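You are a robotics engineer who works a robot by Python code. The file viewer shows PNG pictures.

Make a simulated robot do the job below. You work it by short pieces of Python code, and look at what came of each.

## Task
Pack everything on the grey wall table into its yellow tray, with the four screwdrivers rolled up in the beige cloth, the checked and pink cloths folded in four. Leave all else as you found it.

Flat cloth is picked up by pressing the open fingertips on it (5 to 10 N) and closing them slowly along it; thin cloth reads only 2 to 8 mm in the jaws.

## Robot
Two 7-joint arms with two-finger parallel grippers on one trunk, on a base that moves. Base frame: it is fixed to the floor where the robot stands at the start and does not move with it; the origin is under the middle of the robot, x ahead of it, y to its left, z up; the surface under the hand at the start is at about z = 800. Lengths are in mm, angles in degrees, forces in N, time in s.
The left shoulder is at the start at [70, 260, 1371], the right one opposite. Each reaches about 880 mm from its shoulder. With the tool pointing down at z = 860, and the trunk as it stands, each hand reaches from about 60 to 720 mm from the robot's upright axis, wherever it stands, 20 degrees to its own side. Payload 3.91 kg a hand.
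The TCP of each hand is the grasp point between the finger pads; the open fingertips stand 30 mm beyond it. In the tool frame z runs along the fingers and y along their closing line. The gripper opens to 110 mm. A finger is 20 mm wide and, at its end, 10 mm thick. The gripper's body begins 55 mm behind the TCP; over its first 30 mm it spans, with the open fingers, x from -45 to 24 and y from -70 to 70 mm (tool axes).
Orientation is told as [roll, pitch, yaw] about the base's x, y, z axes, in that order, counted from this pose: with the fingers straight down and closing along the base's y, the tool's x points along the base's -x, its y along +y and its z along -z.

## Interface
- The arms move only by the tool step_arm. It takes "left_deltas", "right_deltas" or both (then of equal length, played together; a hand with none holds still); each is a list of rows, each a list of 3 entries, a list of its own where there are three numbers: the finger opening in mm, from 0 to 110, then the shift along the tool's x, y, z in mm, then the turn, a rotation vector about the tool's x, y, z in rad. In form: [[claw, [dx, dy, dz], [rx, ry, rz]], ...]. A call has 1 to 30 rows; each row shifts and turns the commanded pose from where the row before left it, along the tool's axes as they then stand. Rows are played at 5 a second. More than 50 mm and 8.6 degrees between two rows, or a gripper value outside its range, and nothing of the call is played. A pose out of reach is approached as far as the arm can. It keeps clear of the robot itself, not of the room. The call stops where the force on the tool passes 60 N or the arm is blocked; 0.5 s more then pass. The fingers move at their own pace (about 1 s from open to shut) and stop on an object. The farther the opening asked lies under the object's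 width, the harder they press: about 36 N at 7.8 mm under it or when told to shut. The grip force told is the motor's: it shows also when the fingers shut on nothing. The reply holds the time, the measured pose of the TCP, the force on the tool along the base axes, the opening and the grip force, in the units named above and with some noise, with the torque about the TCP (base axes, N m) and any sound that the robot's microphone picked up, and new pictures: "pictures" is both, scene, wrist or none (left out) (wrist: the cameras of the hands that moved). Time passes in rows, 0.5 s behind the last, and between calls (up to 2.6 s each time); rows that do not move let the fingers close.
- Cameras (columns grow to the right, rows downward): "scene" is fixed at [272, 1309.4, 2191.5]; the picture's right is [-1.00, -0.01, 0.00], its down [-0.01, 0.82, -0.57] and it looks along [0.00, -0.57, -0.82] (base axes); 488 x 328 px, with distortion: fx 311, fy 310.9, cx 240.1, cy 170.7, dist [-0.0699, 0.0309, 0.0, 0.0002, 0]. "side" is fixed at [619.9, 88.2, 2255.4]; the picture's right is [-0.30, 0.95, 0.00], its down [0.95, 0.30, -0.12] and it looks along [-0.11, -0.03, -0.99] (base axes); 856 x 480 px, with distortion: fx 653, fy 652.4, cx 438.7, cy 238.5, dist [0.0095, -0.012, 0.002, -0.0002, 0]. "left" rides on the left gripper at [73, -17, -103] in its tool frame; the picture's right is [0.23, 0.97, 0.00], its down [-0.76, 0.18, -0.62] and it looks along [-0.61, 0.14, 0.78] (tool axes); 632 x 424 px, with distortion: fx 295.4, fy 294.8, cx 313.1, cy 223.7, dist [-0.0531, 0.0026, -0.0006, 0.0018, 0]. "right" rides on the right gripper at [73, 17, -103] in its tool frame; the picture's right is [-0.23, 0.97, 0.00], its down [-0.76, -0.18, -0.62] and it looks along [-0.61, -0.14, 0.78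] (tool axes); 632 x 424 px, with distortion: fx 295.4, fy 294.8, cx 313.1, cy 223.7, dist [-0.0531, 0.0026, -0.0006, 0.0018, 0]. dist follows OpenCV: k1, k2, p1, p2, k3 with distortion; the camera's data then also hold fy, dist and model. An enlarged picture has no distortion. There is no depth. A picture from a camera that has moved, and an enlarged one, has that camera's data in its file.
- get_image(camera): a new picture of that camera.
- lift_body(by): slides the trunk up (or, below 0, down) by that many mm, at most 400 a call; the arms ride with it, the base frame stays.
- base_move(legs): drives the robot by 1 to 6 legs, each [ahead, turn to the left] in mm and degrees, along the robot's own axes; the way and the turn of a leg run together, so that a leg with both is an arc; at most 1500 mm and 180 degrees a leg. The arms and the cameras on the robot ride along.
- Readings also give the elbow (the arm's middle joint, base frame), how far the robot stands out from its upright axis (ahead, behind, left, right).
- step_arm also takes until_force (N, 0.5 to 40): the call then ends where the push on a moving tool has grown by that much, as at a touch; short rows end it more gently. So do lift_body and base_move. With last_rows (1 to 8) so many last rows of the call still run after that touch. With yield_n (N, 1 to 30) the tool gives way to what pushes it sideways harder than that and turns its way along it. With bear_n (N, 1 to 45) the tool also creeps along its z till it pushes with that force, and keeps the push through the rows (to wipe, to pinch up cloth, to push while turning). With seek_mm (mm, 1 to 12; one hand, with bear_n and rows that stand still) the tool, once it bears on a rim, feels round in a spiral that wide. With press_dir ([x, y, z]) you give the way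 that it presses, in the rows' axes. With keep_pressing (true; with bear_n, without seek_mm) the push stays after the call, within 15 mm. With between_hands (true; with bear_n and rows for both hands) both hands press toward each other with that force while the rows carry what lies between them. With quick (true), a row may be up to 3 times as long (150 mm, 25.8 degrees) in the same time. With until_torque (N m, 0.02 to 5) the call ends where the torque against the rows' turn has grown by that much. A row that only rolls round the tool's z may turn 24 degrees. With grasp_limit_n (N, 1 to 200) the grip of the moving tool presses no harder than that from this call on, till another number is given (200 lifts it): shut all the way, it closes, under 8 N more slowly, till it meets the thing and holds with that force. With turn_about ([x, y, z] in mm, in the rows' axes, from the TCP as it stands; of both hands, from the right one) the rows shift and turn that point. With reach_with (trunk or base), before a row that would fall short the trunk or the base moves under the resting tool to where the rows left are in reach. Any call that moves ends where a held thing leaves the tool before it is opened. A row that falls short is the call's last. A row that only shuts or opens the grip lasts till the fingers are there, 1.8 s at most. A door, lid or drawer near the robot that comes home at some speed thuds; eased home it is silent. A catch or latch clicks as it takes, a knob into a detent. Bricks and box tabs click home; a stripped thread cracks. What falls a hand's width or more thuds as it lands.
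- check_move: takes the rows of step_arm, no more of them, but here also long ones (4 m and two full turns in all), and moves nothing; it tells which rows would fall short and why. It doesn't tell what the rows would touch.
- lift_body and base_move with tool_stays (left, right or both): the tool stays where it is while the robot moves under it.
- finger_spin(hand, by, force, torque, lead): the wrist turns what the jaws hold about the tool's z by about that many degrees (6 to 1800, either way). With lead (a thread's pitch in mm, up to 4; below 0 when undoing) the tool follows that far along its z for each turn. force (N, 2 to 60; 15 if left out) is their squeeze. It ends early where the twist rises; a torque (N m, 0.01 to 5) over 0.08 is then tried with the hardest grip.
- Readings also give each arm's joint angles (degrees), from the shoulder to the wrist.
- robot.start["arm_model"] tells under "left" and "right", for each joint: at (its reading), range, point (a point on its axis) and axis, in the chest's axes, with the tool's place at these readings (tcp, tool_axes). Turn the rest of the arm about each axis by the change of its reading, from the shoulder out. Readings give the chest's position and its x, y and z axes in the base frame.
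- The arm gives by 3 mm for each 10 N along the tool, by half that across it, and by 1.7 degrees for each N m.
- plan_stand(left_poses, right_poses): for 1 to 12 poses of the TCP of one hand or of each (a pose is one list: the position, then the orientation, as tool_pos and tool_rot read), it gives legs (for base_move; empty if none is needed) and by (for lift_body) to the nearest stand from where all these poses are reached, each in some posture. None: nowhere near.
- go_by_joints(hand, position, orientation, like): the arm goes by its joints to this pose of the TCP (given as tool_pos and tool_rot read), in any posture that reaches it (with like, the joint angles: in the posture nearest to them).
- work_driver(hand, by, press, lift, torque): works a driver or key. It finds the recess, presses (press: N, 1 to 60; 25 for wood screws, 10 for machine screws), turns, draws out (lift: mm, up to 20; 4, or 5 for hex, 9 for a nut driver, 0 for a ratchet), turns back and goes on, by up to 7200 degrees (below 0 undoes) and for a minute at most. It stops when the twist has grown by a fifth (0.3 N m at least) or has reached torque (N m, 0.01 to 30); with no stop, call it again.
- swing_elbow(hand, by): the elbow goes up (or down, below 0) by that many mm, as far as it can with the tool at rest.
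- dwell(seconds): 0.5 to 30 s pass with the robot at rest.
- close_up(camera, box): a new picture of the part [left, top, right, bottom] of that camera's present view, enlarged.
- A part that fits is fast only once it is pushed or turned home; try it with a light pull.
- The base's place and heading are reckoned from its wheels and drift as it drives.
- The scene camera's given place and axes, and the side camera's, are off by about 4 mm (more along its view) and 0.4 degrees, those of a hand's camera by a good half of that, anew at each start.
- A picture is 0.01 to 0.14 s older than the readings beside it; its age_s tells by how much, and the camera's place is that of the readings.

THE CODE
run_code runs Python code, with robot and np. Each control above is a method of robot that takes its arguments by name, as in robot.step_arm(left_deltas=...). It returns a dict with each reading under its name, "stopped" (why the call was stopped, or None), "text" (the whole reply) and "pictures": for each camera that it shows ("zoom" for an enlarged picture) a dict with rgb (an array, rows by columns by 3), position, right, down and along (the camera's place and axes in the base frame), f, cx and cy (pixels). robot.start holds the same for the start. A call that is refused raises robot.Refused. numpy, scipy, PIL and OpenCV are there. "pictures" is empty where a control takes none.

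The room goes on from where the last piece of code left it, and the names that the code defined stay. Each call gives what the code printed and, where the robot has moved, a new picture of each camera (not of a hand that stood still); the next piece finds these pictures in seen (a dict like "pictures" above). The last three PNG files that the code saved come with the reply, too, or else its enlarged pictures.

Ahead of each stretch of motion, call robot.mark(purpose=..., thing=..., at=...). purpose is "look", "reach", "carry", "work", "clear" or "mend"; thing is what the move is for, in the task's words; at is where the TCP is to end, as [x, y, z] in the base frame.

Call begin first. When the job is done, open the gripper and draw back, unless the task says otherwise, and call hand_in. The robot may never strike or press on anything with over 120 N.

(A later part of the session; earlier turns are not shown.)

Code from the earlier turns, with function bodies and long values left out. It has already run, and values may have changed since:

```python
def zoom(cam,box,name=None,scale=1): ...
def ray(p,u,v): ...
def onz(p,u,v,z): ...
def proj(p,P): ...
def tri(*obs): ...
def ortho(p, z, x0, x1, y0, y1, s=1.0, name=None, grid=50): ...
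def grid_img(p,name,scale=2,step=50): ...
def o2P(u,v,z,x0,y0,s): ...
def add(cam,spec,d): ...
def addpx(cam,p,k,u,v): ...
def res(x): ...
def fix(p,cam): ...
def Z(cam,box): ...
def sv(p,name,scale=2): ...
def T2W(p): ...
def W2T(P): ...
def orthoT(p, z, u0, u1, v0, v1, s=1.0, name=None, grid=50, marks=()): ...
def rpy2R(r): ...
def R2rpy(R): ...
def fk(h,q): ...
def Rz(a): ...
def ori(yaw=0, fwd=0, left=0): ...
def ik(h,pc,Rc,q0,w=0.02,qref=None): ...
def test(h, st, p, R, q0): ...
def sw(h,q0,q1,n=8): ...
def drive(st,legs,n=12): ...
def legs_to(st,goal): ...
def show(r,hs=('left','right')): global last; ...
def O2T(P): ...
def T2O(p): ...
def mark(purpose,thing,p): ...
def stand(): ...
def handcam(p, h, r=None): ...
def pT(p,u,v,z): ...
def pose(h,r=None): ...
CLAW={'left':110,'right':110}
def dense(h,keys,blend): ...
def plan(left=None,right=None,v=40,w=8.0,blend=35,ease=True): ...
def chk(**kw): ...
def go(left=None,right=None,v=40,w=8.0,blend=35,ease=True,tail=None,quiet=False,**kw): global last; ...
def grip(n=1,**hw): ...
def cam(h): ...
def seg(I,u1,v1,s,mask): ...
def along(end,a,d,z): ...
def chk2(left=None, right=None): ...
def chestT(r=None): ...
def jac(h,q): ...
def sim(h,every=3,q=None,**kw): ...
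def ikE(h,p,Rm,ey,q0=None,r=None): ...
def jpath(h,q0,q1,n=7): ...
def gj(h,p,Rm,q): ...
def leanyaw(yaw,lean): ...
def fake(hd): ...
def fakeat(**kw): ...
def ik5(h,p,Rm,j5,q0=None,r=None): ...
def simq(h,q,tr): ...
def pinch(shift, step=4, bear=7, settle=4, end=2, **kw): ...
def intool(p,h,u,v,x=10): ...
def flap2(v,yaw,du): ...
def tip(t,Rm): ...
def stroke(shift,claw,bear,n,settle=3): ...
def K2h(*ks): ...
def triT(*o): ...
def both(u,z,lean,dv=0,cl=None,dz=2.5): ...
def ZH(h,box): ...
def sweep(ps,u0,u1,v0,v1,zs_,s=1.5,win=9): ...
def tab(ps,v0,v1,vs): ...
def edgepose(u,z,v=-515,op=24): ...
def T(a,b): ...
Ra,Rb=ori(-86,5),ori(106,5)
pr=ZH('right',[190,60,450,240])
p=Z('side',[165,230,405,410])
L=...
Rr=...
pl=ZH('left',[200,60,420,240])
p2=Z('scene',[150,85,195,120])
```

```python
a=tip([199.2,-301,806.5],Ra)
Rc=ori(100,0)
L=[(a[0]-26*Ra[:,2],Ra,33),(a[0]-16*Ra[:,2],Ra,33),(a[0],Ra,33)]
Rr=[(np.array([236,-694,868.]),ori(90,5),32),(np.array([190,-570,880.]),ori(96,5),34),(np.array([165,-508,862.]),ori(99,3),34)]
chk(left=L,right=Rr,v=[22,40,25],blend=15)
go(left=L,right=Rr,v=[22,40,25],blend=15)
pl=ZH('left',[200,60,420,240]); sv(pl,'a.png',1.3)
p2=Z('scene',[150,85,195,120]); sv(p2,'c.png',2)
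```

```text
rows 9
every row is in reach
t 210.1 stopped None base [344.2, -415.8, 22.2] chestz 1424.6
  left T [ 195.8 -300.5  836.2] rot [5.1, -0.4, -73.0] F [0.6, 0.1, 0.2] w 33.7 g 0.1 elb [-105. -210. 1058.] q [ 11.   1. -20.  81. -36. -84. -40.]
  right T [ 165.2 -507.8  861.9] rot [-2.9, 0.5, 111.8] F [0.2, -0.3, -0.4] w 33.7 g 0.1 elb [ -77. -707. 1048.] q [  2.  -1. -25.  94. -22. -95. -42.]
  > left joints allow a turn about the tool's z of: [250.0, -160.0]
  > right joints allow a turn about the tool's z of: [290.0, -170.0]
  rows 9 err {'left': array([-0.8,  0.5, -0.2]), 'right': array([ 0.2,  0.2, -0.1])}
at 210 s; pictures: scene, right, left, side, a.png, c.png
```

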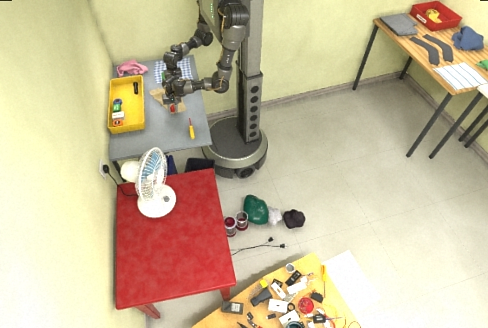

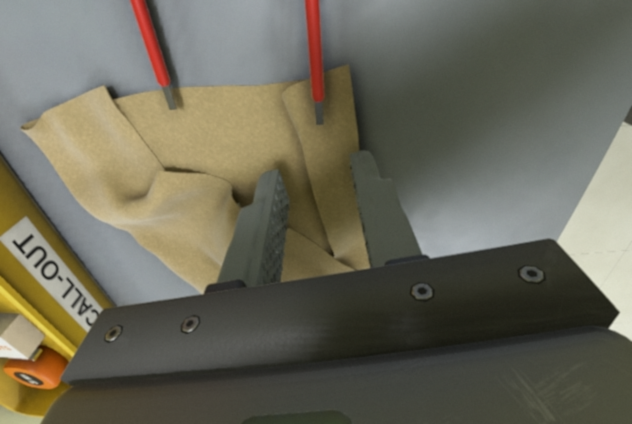

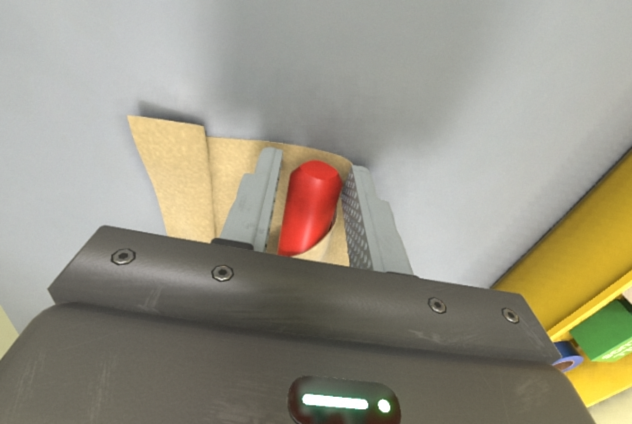

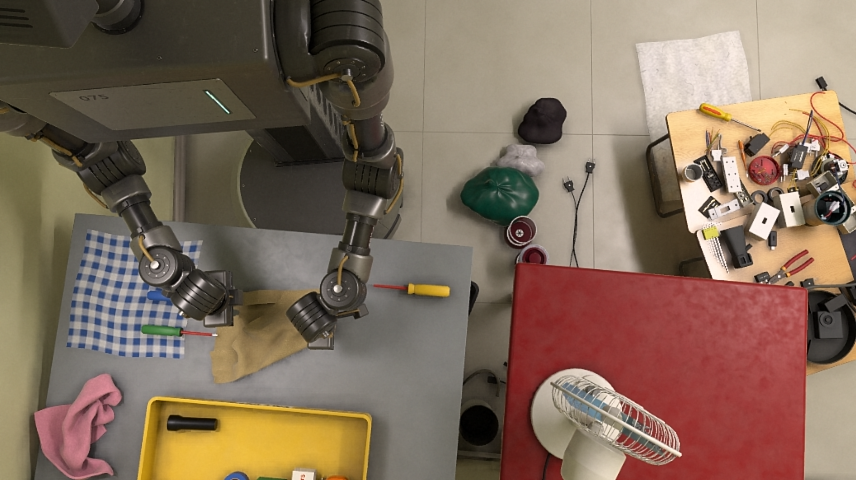

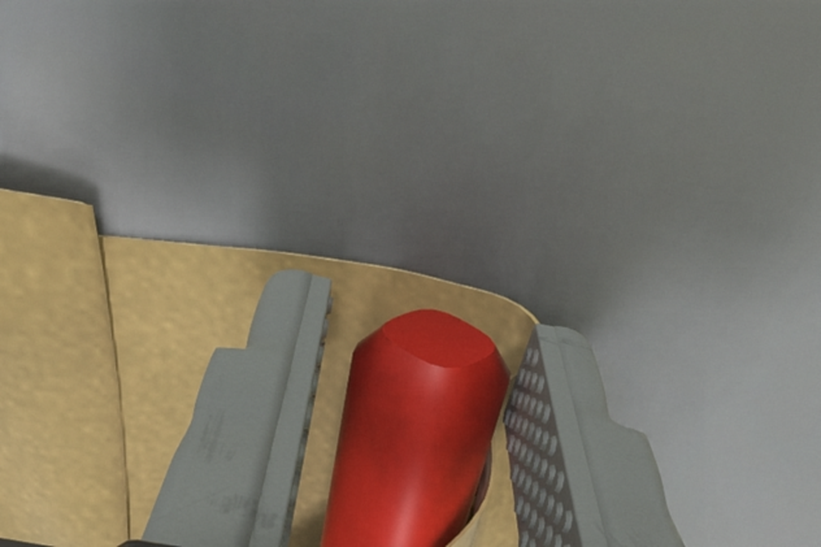

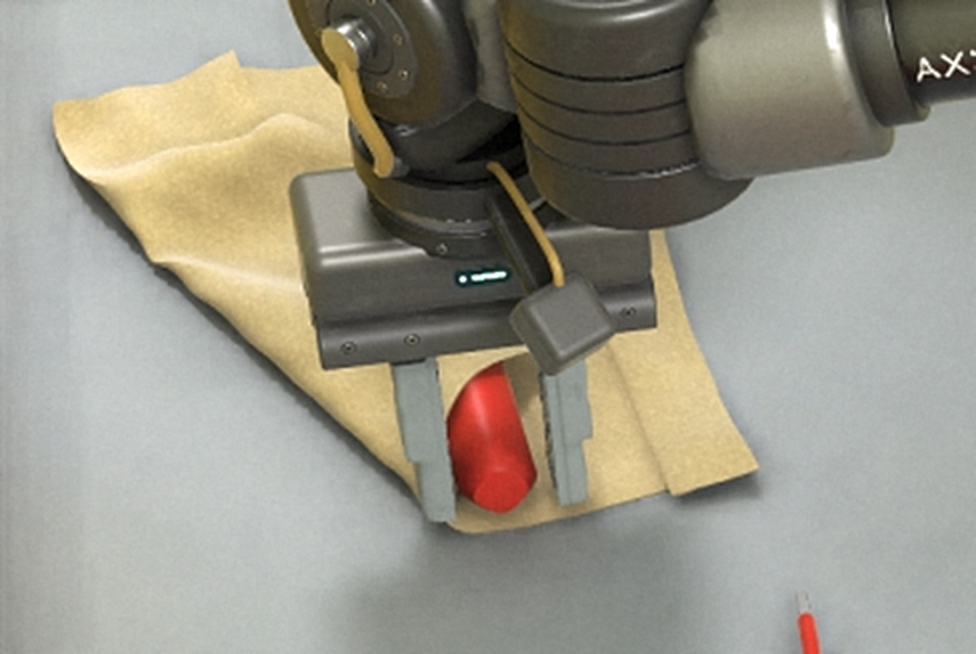

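```python
p_,R_=pose('left')
go(left=[(p_+[3.5,0,0],Ra,20)],v=10,quiet=True); grip(left=0)
mark('mend','red screwdriver',[175,-45,836])
go(left=[(np.array([199,-291,841.]),Ra,0),(np.array([196,-245,843.]),Ra,0)],v=16)
p2=Z('scene',[150,85,200,125]); sv(p2,'c.png',2)
```

```text
rows 2 err {'left': array([-0.2, -0.2, -0.2])}
t 211.4 stopped None base [344.2, -415.8, 22.2] chestz 1424.6
  left T [ 199.4 -300.6  836. ] rot [5.0, -0.4, -73.5] F [0.2, 0.2, 0.2] w 26.5 g 35.4 elb [-102. -210. 1059.] q [ 11.   1. -20.  80. -36. -84. -41.]
  > left joints allow a turn about the tool's z of: [250.0, -160.0]
t 212.8 stopped None base [344.2, -415.8, 22.2] chestz 1424.6
  left T [ 195.7 -244.5  842.8] rot [5.0, -0.4, -73.5] F [0.6, 0.2, -0.6] w 26.5 g 35.0 elb [-113. -201. 1056.] q [  9.   1.  -9.  83. -42. -86. -46.]
  > left joints allow a turn about the tool's z of: [240.0, -200.0]
  rows 5 err {'left': array([-0.3,  0.5, -0.2])}
at 213 s; pictures: scene, left, side, c.png
```

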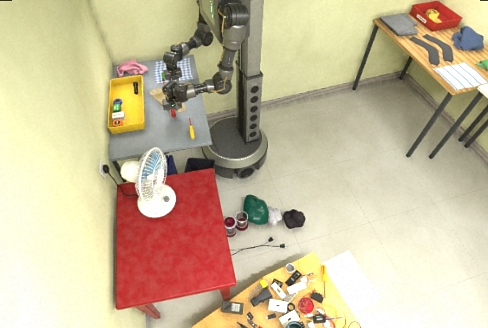

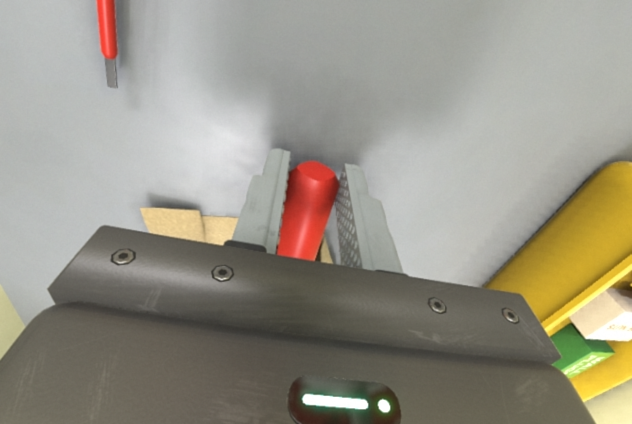

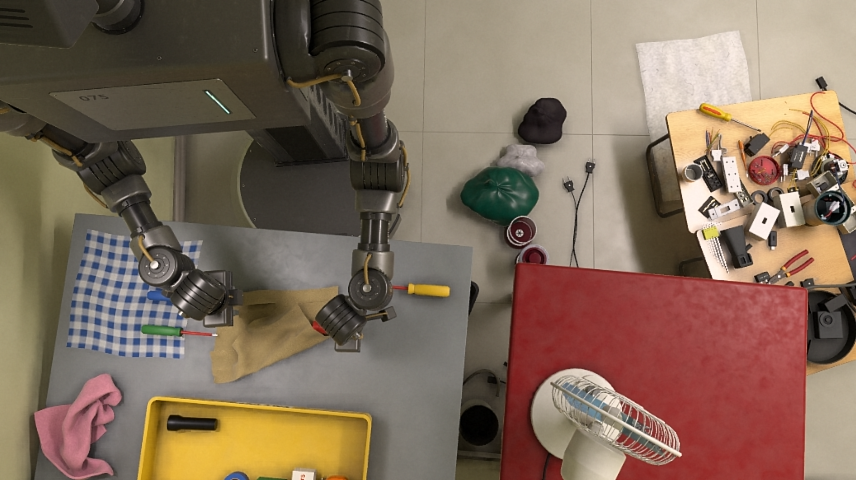

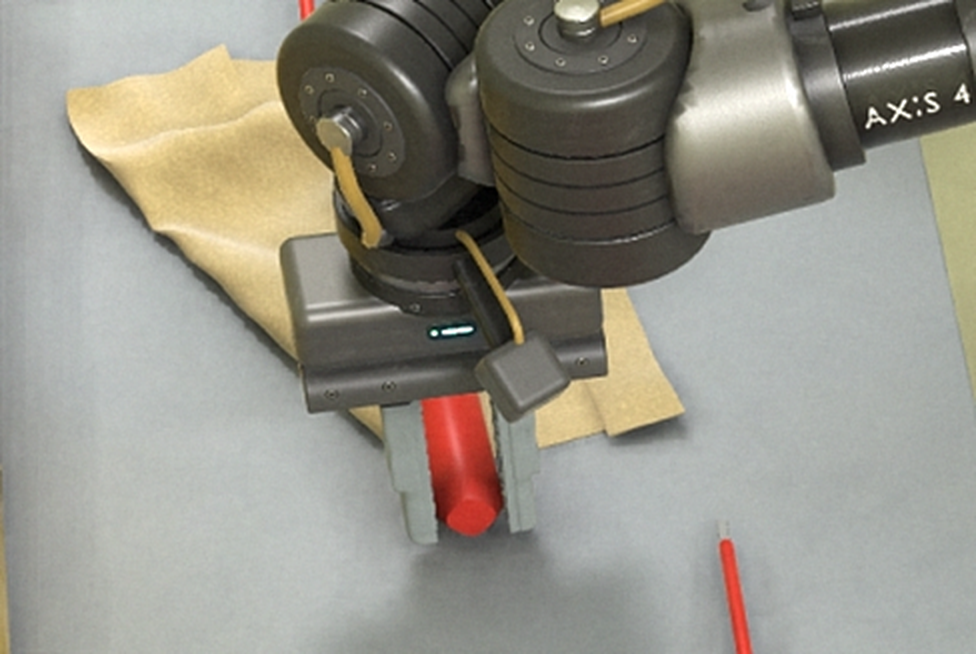

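```python
Rp=ori(-90,5)
go(left=[(np.array([188,-130,844.]),Ra,0),(np.array([180,-47,844.]),Rp,0),(np.array([180,-43,835.3]),Rp,0)],v=[32,28,10],blend=15)
grip(left=38)
p=Z('side',[165,230,405,410]); orthoT(p,803,80,370,-590,-220,3,'c.png',grid=20)
pr=ZH('right',[230,40,420,260]); orthoT(pr,804,110,230,-570,-440,6,'b.png',grid=10)
```

```text
t 214.9 stopped None base [344.2, -415.8, 22.2] chestz 1424.6
  left T [179.9 -42.3 835.8] rot [4.7, -0.1, -77.3] F [0.5, 0.2, -0.6] w 26.5 g 35.6 elb [-105. -122. 1072.] q [ 13.  11.  17.  72. -56. -80. -62.]
  > left joints allow a turn about the tool's z of: [210.0, -330.0]
  rows 9 err {'left': array([-0.1,  0.7,  0.5])}
t 215.5 stopped None base [344.2, -415.8, 22.2] chestz 1424.6
  left T [180.  -43.4 835.7] rot [4.8, -0.1, -77.3] F [0.4, 0.3, -0.1] w 38.4 g 0.1 elb [-106. -123. 1071.] q [ 13.  11.  17.  72. -56. -80. -62.]
  > left joints allow a turn about the tool's z of: [210.0, -330.0]
at 216 s; pictures: scene, left, side, c.png, b.png
```

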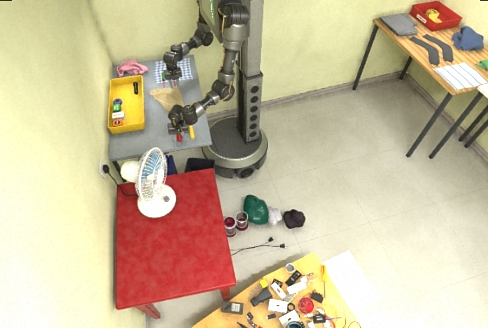

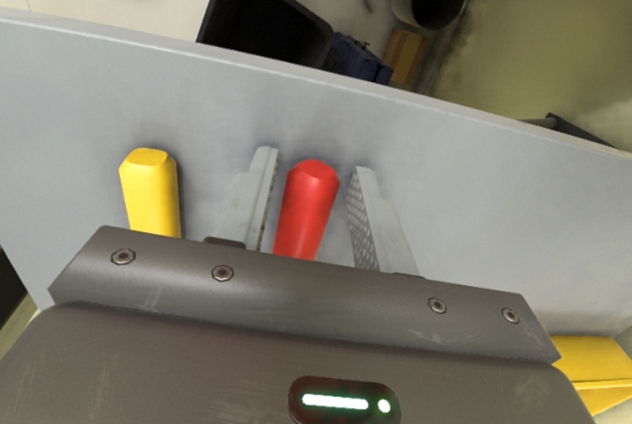

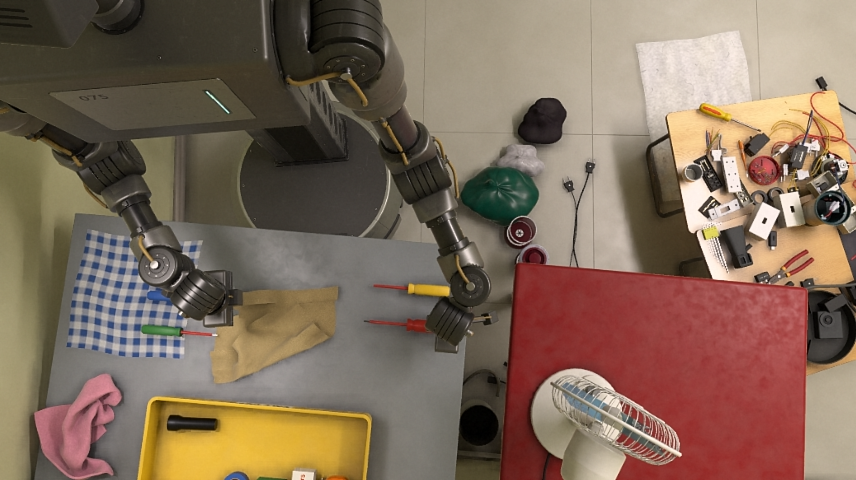

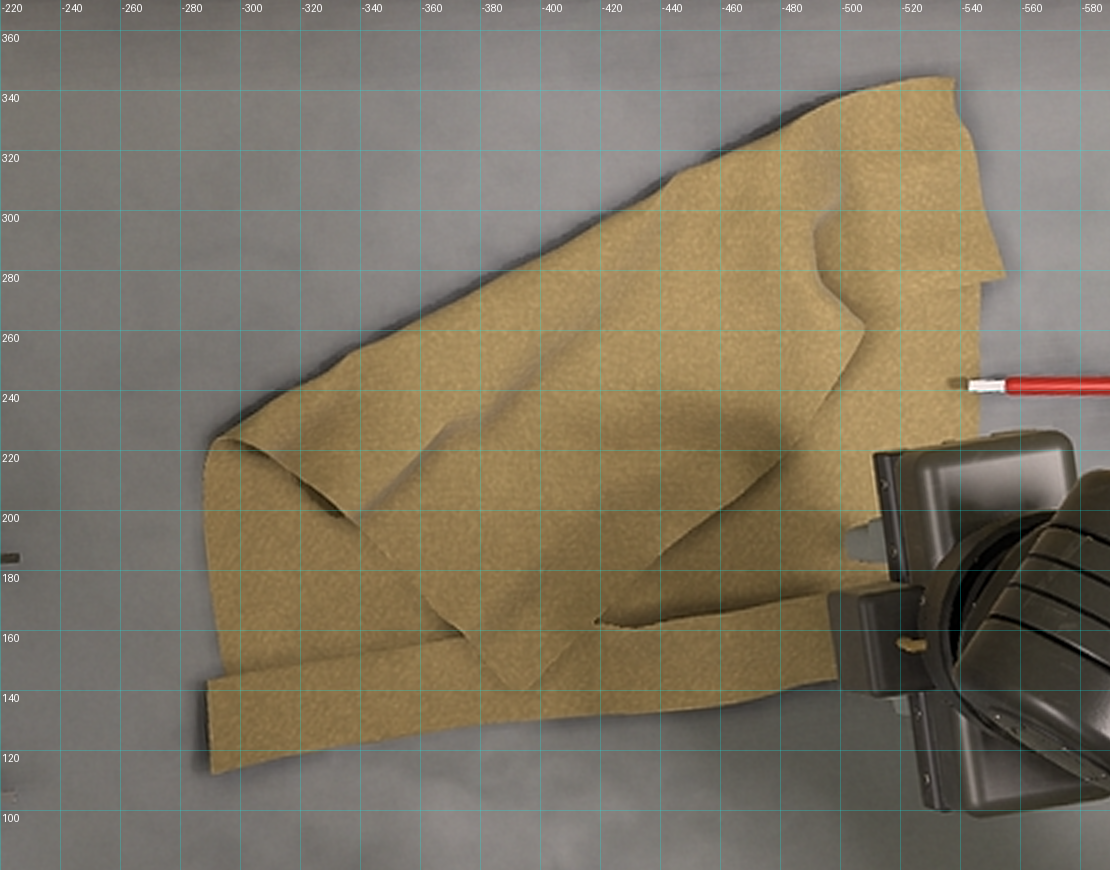

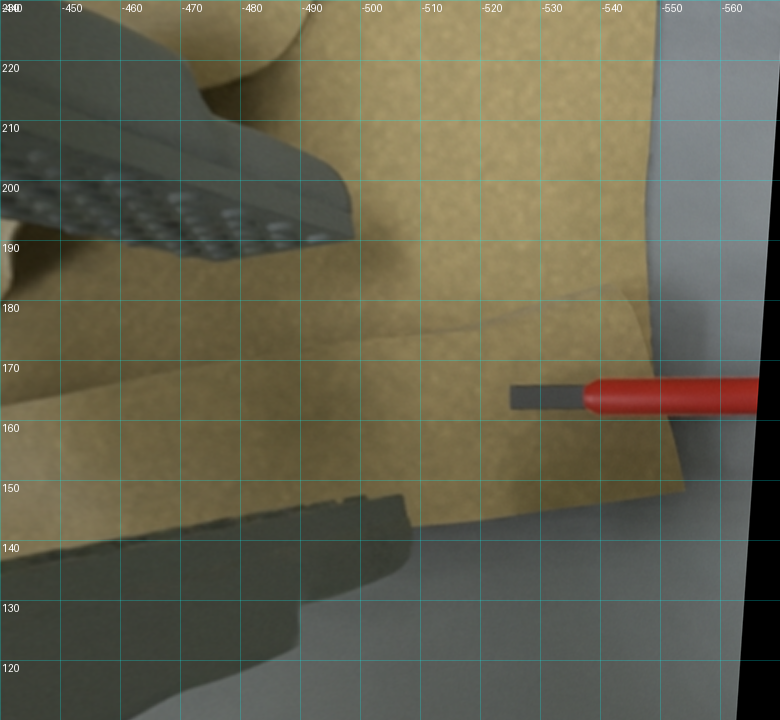

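```python
mark('mend','beige cloth',[143,-316,834])
Rl,Rq=ori(-80,-1),ori(98,-1)
L=[(np.array([179,-45,868.]),Rp,38),(np.array([150,-290,872.]),ori(-82,3),36),(np.array([143,-316,850.]),Rl,36),(np.array([143.5,-316,835.5]),Rl,36)]
p_=pose('right')[0]
Rr=[(p_,ori(99,3),34),(p_+[1,0,-4],ori(99,2),36),(np.array([167.5,-507,850.]),Rq,36),(np.array([168,-507,836.]),Rq,36)]
chk(left=L,right=Rr,v=[25,45,25,10],blend=15)
go(left=L,right=Rr,v=[25,45,25,10],blend=15)
pl=ZH('left',[180,60,440,240]); pr=ZH('right',[190,60,450,240])
sv(pl,'a.png',1.2); sv(pr,'b.png',1.2)
```

```text
rows 11
every row is in reach
t 218.2 stopped None base [344.2, -415.8, 22.2] chestz 1424.6
  left T [ 144.  -316.1  834.8] rot [-0.6, 0.2, -67.2] F [0.4, 0.3, 0.0] w 35.4 g 0.0 elb [-131. -235. 1052.] q [  6.  -3. -14.  84. -50. -92. -26.]
  right T [ 167.6 -507.4  836.4] rot [1.0, -0.2, 110.5] F [0.1, -0.2, -0.2] w 36.7 g 0.1 elb [ -72. -695. 1049.] q [  3.  -3. -22.  87. -22. -92. -44.]
  > left joints allow a turn about the tool's z of: [180.0, -270.0]
  > right joints allow a turn about the tool's z of: [210.0, -180.0]
  rows 11 err {'left': array([ 0.5, -0.1, -0.7]), 'right': array([-0.4, -0.4,  0.4])}
at 218 s; pictures: scene, right, left, side, a.png, b.png
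```

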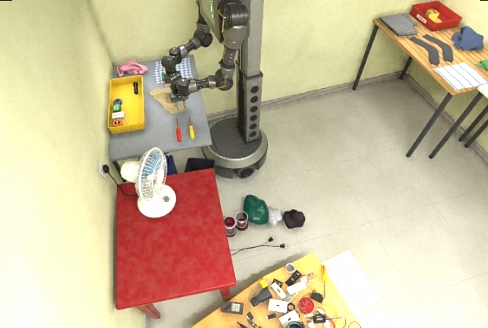

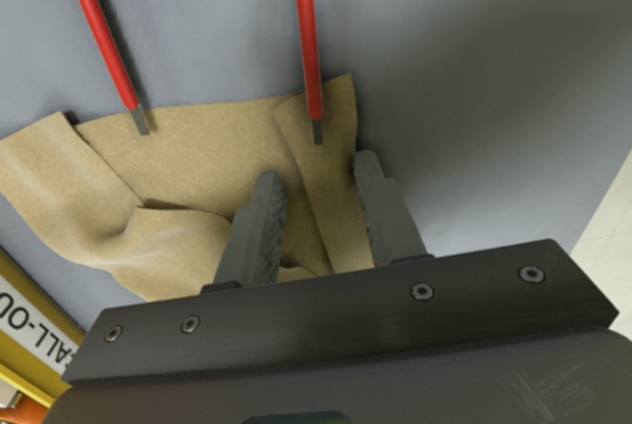

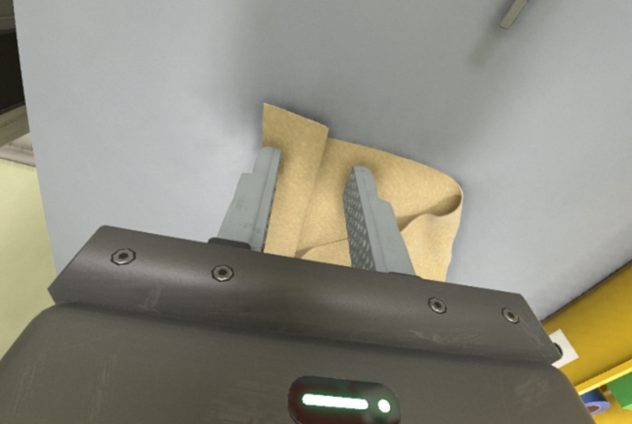

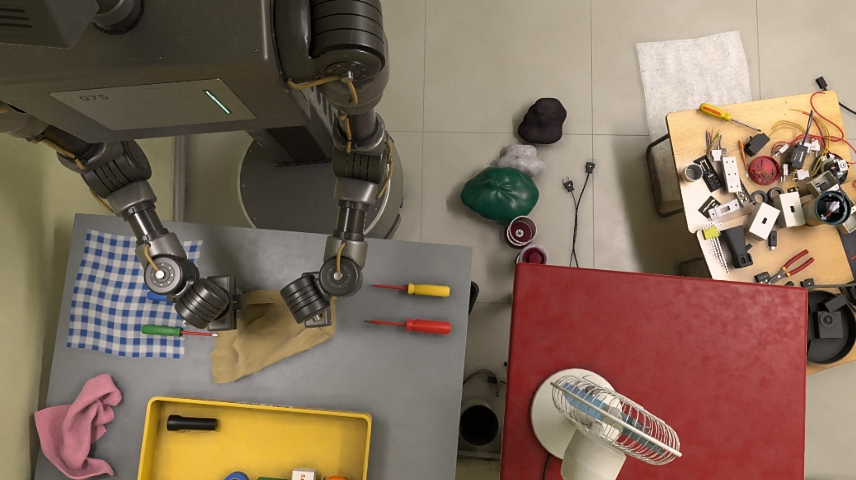

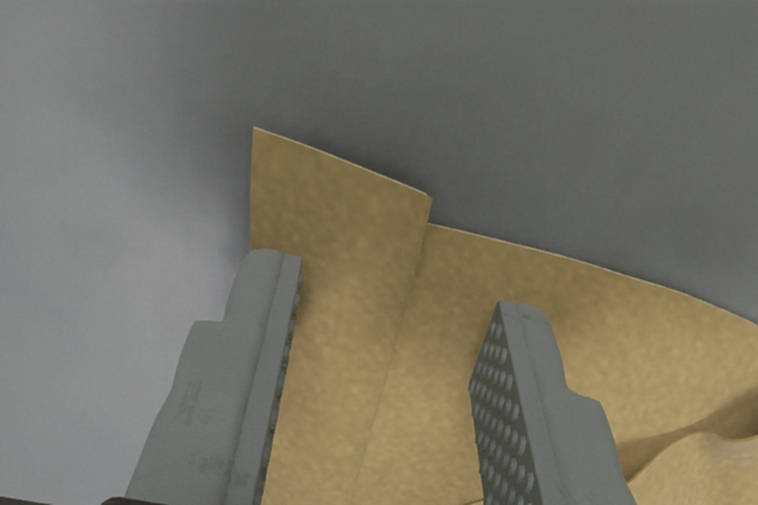

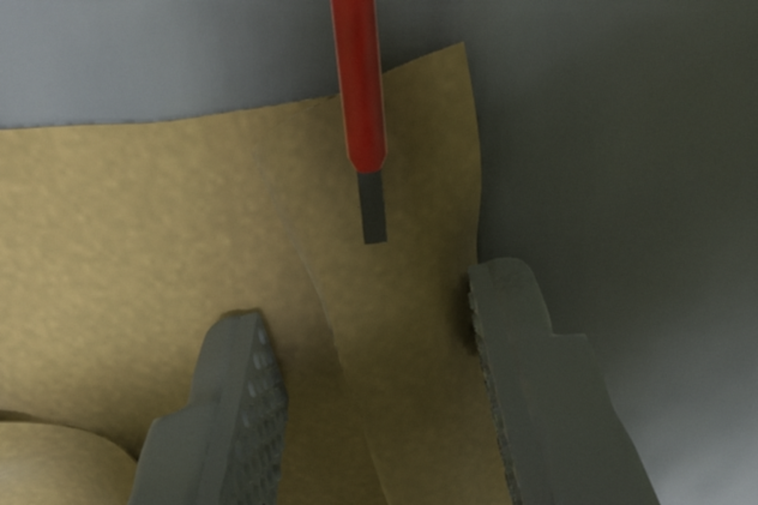

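```python
def pinch2(hands,pre,shift,step=4.5,bear=7,settle=4,npre=4,end=2,first=None,**kw):
    a={};n=int(np.ceil(max(CLAW[h] for h in hands)/step))
    for h in hands:
        Rm=pose(h)[1];c=CLAW[h];f=lambda s,k:(Rm.T@np.array(s,float)/k).round(3).tolist()
        rows=[[c,f(first[h],1) if first and h in first and i==0 else [0,0,0],[0,0,0]] for i in range(settle)]
        if pre is not None: rows+=[[c,f(pre,npre),[0,0,0]]]*npre
        s=shift[h] if isinstance(shift,dict) else shift
        rows+=[[round(c*(1-(i+1)/n),1),f(s,n),[0,0,0]] for i in range(n)]+[[0,[0,0,0],[0,0,0]]]*end
        a[h+'_deltas']=rows
    r=robot.step_arm(bear_n=bear,**a,**kw)
    for h in hands: CLAW[h]=0
    return show(r,tuple(hands))
pinch2(['left','right'],(0,34,0),(14,2,0),first={'right':(4,0,0)})
pl=ZH('left',[180,60,440,240]); pr=ZH('right',[190,60,450,240])
sv(pl,'a.png',1.2); sv(pr,'b.png',1.2)
```

```text
t 222.5 stopped None base [344.2, -415.8, 22.2] chestz 1424.6
  left T [ 157.7 -279.9  832.1] rot [-1.0, 0.2, -67.2] F [0.5, 0.8, 4.2] w 2.0 g 35.8 elb [-119. -224. 1054.] q [  8.  -2.  -9.  81. -52. -91. -29.]
  right T [ 185.5 -471.2  832.1] rot [1.0, -0.4, 110.2] F [-1.9, -0.7, 7.3] w 4.8 g 4.8 elb [ -40. -674. 1057.] q [  8.  -5. -26.  79. -20. -90. -41.]
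  > left joints allow a turn about the tool's z of: [180.0, -260.0]
  > right joints allow a turn about the tool's z of: [110.0, -260.0]
at 223 s; pictures: scene, right, left, side, a.png, b.png
```

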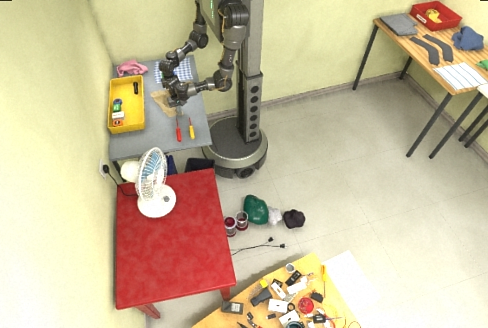

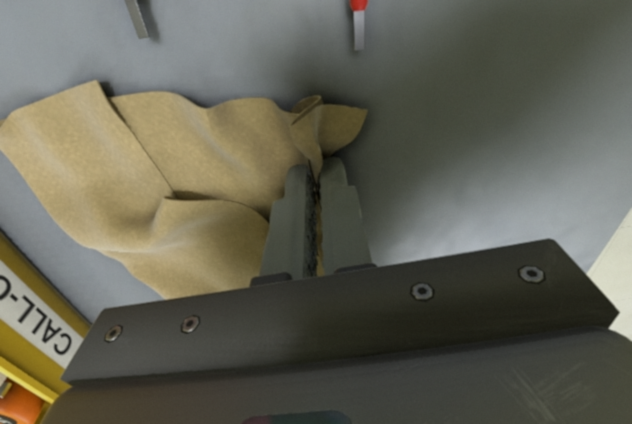

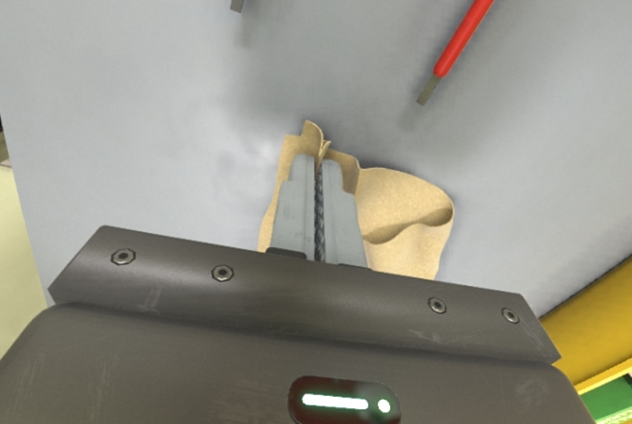

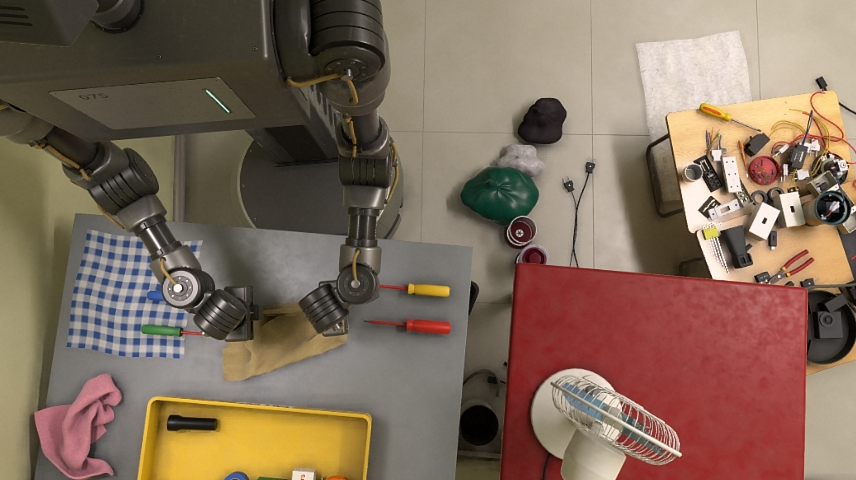

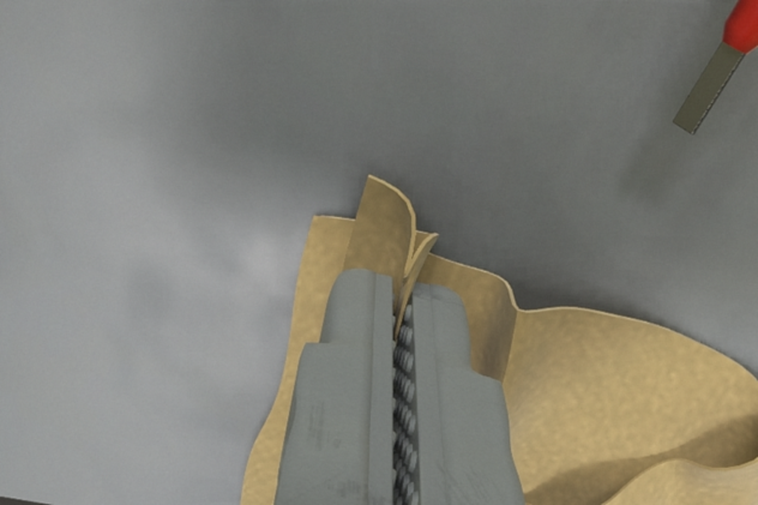

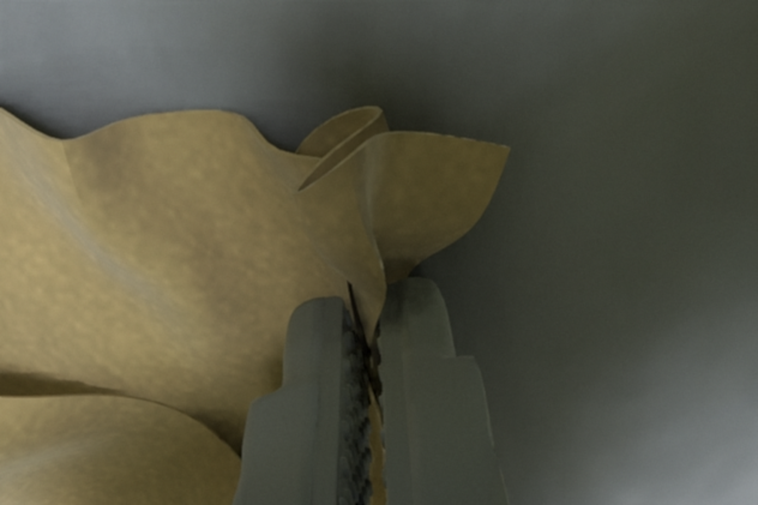

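```python
mark('mend','beige cloth',[150,-275,960])
L=[(np.array([157,-280,850.]),ori(-81,1),0),(np.array([160,-277,950.]),ori(-90,12),0)]
Rr=[(np.array([184,-471,850.]),ori(97,1),0),(np.array([160,-466,950.]),ori(90,12),0)]
chk(left=L,right=Rr,v=[10,30])
go(left=L,right=Rr,v=[10,30])
pl=cam('left');pr=cam('right');sv(pl,'a.png',1.6); sv(pr,'b.png',1.6)
p2=Z('scene',[145,72,205,122]); sv(p2,'c.png',2)
```

```text
rows 7
every row is in reach
t 225.7 stopped None base [344.2, -415.8, 22.2] chestz 1424.6
  left T [ 159.5 -276.9  948.3] rot [12.1, 0.2, -77.1] F [0.3, 0.4, -0.1] w 2.0 g 36.1 elb [-172. -250. 1047.] q [  -1.   -4.  -10.  112.  -25. -101.  -66.]
  right T [ 160.6 -465.1  947.7] rot [-12.2, 0.3, 103.0] F [0.2, 0.0, -0.6] w 2.4 g 36.0 elb [ -22. -730. 1056.] q [  11.    6.  -51.  107.    5. -104.  -35.]
  > left joints allow a turn about the tool's z of: [50.0, -280.0]
  > right joints allow a turn about the tool's z of: [0.0, -160.0]
  rows 7 err {'left': array([-0.5,  0.1, -1.7]), 'right': array([ 0.6,  0.9, -2.3])}
at 226 s; pictures: scene, right, left, side, a.png, b.png, c.png
```

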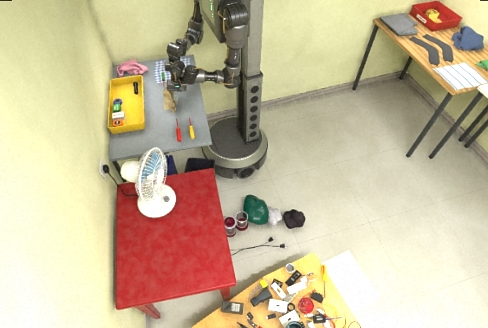

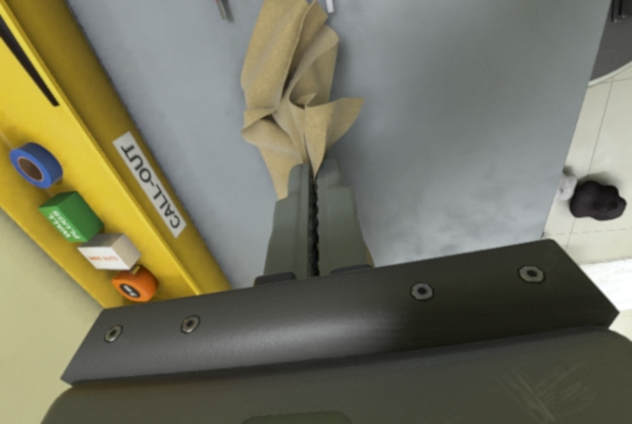

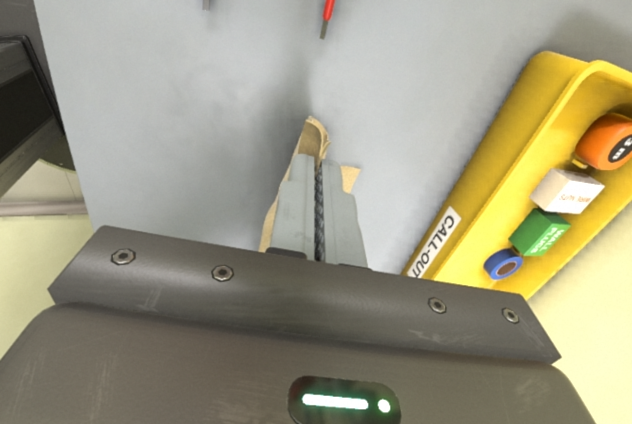

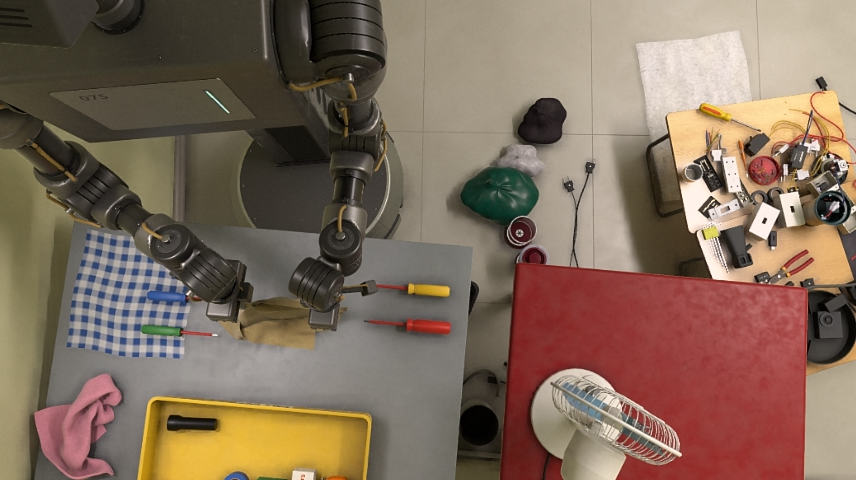

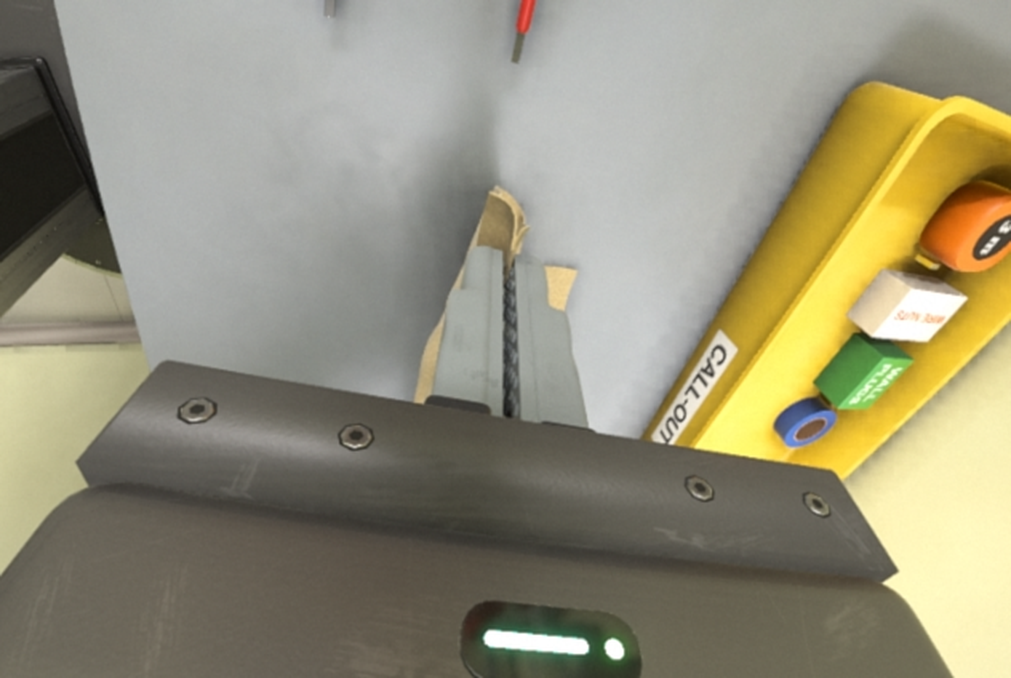

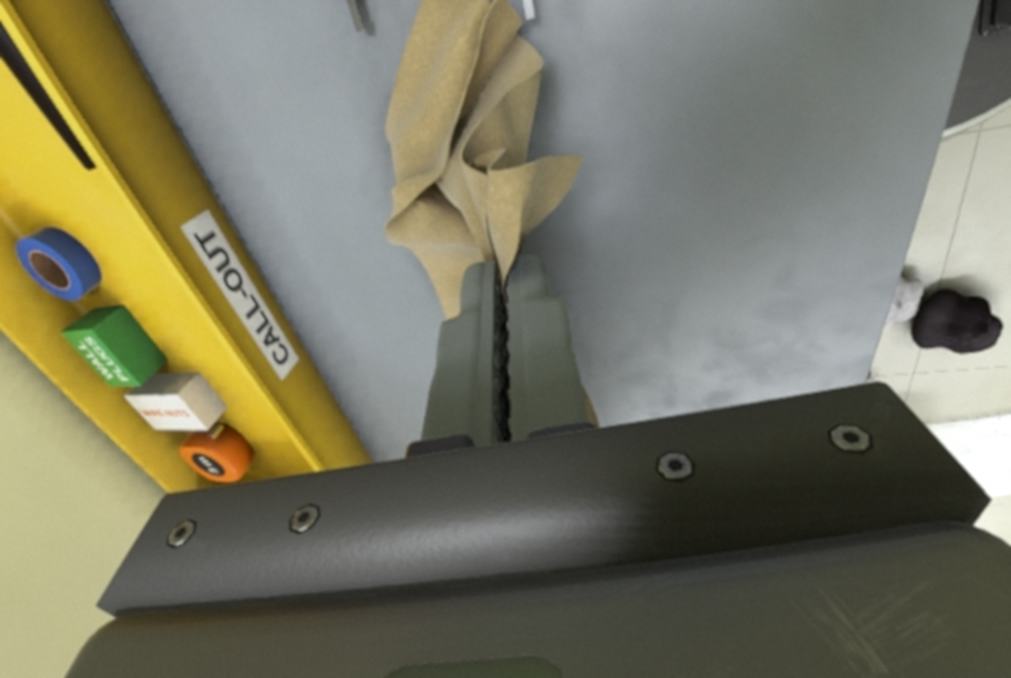

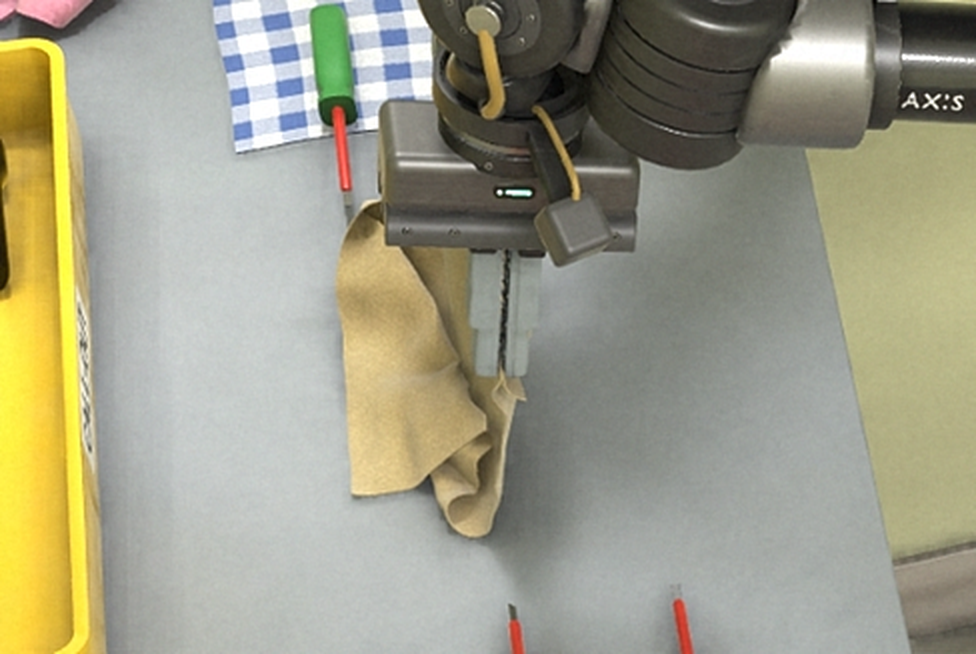

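```python
def bt(u,z,lean,vl=-266,vr=-458,cl=None,dz=0):
    Rl,Rq=ori(-90,lean),ori(90,lean)
    return dict(left=(tip([u,vl,z],Rl)[0],Rl,cl),right=(tip([u,vr,z+dz],Rq)[0],Rq,cl))
up=K2h(bt(215,1030,30,-272,-463),bt(300,1135,45),bt(352,1145,45))
down=K2h(bt(356,1118,44),bt(325,1092,40),bt(190,965,22),bt(60,838,3),bt(36,815,0))
al={h:up[h]+down[h] for h in up}
sim('left',**al); sim('right',**al); chk(**al)
```

```text
0 [ 160. -277.  948.] [  -1.   -4.  -10.  112.  -25. -101.  -66.] elb chest [  96.  226. -377.] T [-172. -250. 1047.]
3 [ 195. -273. 1040.] [   2.   -6.   -9.  124.  -26. -100.  -67.] elb chest [ 114.  219. -375.] T [-153. -254. 1050.]
6 [ 261. -267. 1133.] [ 12.  -7.  -9. 126. -26. -98. -68.] elb chest [ 181.  211. -360.] T [ -86. -250. 1065.]
9 [ 321. -266. 1128.] [ 20.  -4. -11. 114. -26. -92. -63.] elb chest [ 227.  229. -344.] T [ -43. -225. 1080.]
12 [ 237. -266. 1049.] [  7.  -5.  -8. 119. -27. -97. -66.] elb chest [ 148.  220. -369.] T [-119. -246. 1055.]
15 [ 155. -266.  968.] [ -4.  -4.  -8. 118. -27. -98. -67.] elb chest [  77.  230. -378.] T [-191. -249. 1046.]
18 [  75. -266.  885.] [-11.  -1.  -9. 112. -27. -96. -65.] elb chest [  25.  249. -377.] T [-246. -239. 1048.]
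20 [  36. -266.  845.] [-14.   1. -10. 107. -27. -93. -63.] elb chest [   6.  262. -374.] T [-266. -230. 1050.]
0 [ 161. -465.  948.] [  11.    6.  -51.  107.    5. -104.  -35.] elb chest [ 161. -273. -368.] T [ -22. -730. 1056.]
3 [ 195. -463. 1039.] [  24.   10.  -62.  118.    1. -112.  -20.] elb chest [ 238. -301. -338.] T [  58. -745. 1087.]
6 [ 261. -459. 1133.] [  37.   11.  -62.  121.   -4. -115.  -17.] elb chest [ 308. -304. -292.] T [ 128. -735. 1133.]
9 [ 321. -458. 1128.] [  38.   11.  -56.  112.   -3. -106.  -23.] elb chest [ 316. -304. -286.] T [ 136. -735. 1139.]
12 [ 237. -458. 1049.] [  27.   10.  -59.  114.   -0. -108.  -22.] elb chest [ 255. -298. -329.] T [  75. -739. 1096.]
15 [ 155. -458.  968.] [  15.    9.  -60.  111.    3. -105.  -23.] elb chest [ 186. -291. -360.] T [   5. -744. 1065.]
18 [  75. -458.  885.] [  3.   6. -56. 104.   5. -98. -29.] elb chest [ 108. -272. -378.] T [ -75. -739. 1047.]
20 [  36. -458.  845.] [ -2.   4. -53.  98.   5. -94. -32.] elb chest [  73. -259. -380.] T [-111. -732. 1045.]
rows 20
right hand would fall short: row 1, 2, 3, 4 (row 1: the arm would meet the robot's body; short by 21.0 mm and 3.0 degrees; another posture of the arm reaches the last pose; with reach_with the robot looks for a place from which the rows are in reach)
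at 226 s; pictures: scene, side
```

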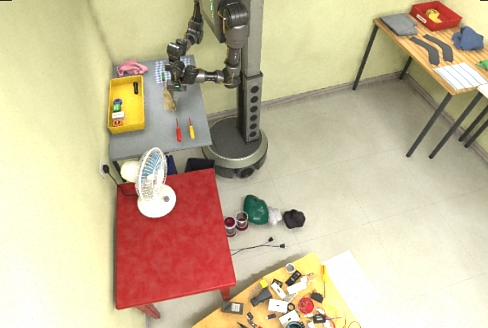

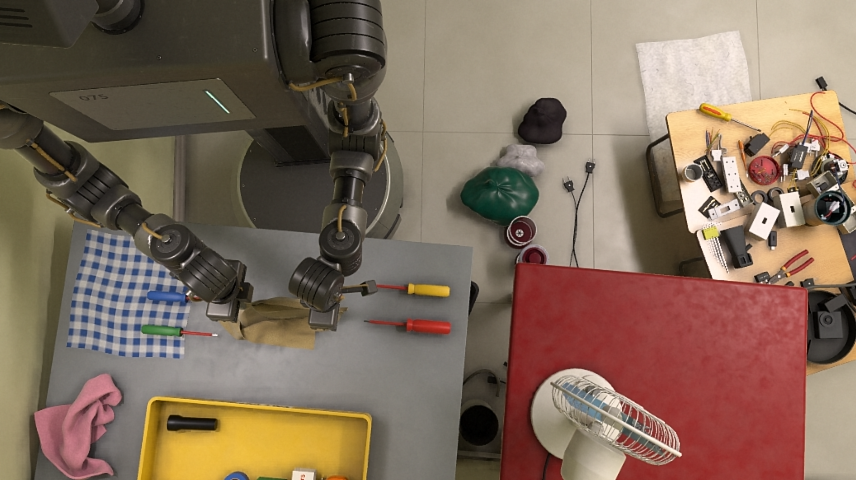

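```python
up=K2h(bt(190,945,26,-275,-464),bt(255,1040,47,-270,-461),bt(315,1130,62),bt(352,1145,62))
down=K2h(bt(356,1118,60),bt(325,1092,56),bt(190,965,33),bt(60,838,7),bt(36,815,2))
al={h:up[h]+down[h] for h in up}
sim('left',**al); sim('right',**al); chk(**al)
```

```text
0 [ 160. -277.  948.] [  -1.   -4.  -10.  112.  -25. -101.  -66.] elb chest [  96.  226. -377.] T [-172. -250. 1047.]
3 [ 193. -274.  997.] [  2.   9. -21. 120. -27. -87. -49.] elb chest [ 110.  308. -375.] T [-172. -167. 1050.]
6 [ 256. -268. 1096.] [ 47.  37. -79. 125. -13. -79.  -2.] elb chest [ 308.  465. -213.] T [  -3.   22. 1212.]
9 [ 325. -266. 1132.] [ 63.  35. -91. 117. -12. -73.   8.] elb chest [ 362.  453. -146.] T [  52.   20. 1278.]
12 [ 239. -266. 1052.] [ 28.  26. -44. 120. -67. -78.  19.] elb chest [ 255.  406. -298.] T [ -45.  -45. 1127.]
15 [ 155. -266.  971.] [  1.  -8.   7. 118. -95. -89. -14.] elb chest [ 104.  211. -375.] T [-161. -263. 1050.]
18 [  74. -266.  886.] [ -7. -11.  12. 109. -92. -95. -23.] elb chest [  57.  192. -373.] T [-204. -290. 1051.]
20 [  35. -266.  845.] [ -8.  -9.  10. 101. -91. -96. -20.] elb chest [  48.  208. -375.] T [-216. -276. 1049.]
0 [ 161. -465.  948.] [  11.    6.  -51.  107.    5. -104.  -35.] elb chest [ 161. -273. -368.] T [ -22. -730. 1056.]
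3 [ 193. -463.  997.] [  29.   15.  -74.  114.   -0. -104.   -7.] elb chest [ 257. -329. -323.] T [  82. -769. 1102.]
6 [ 256. -460. 1096.] [  49.   16.  -86.  118.   -9. -110.   12.] elb chest [ 353. -337. -241.] T [ 178. -760. 1183.]
9 [ 325. -458. 1132.] [  56.   18.  -85.  113.  -11. -103.   11.] elb chest [ 378. -346. -205.] T [ 204. -765. 1220.]
12 [ 239. -458. 1052.] [  41.   16.  -81.  115.   -6. -106.    5.] elb chest [ 319. -335. -276.] T [ 145. -764. 1149.]
15 [ 155. -458.  971.] [  26.   14.  -77.  113.   -1. -103.   -3.] elb chest [ 241. -323. -333.] T [  65. -766. 1092.]
18 [  74. -458.  886.] [  8.   9. -65. 105.   4. -97. -19.] elb chest [ 132. -295. -373.] T [ -47. -757. 1052.]
20 [  35. -458.  845.] [ -1.   5. -56.  99.   4. -93. -27.] elb chest [  80. -269. -379.] T [-103. -740. 1045.]
rows 20
right hand would fall short: row 2, 3, 4, 5, 14 (row 2: the arm would meet the robot's body; short by 20.0 mm and 8.0 degrees; another posture of the arm reaches the last pose; with reach_with the robot looks for a place from which the rows are in reach)
at 226 s; pictures: scene, side
```

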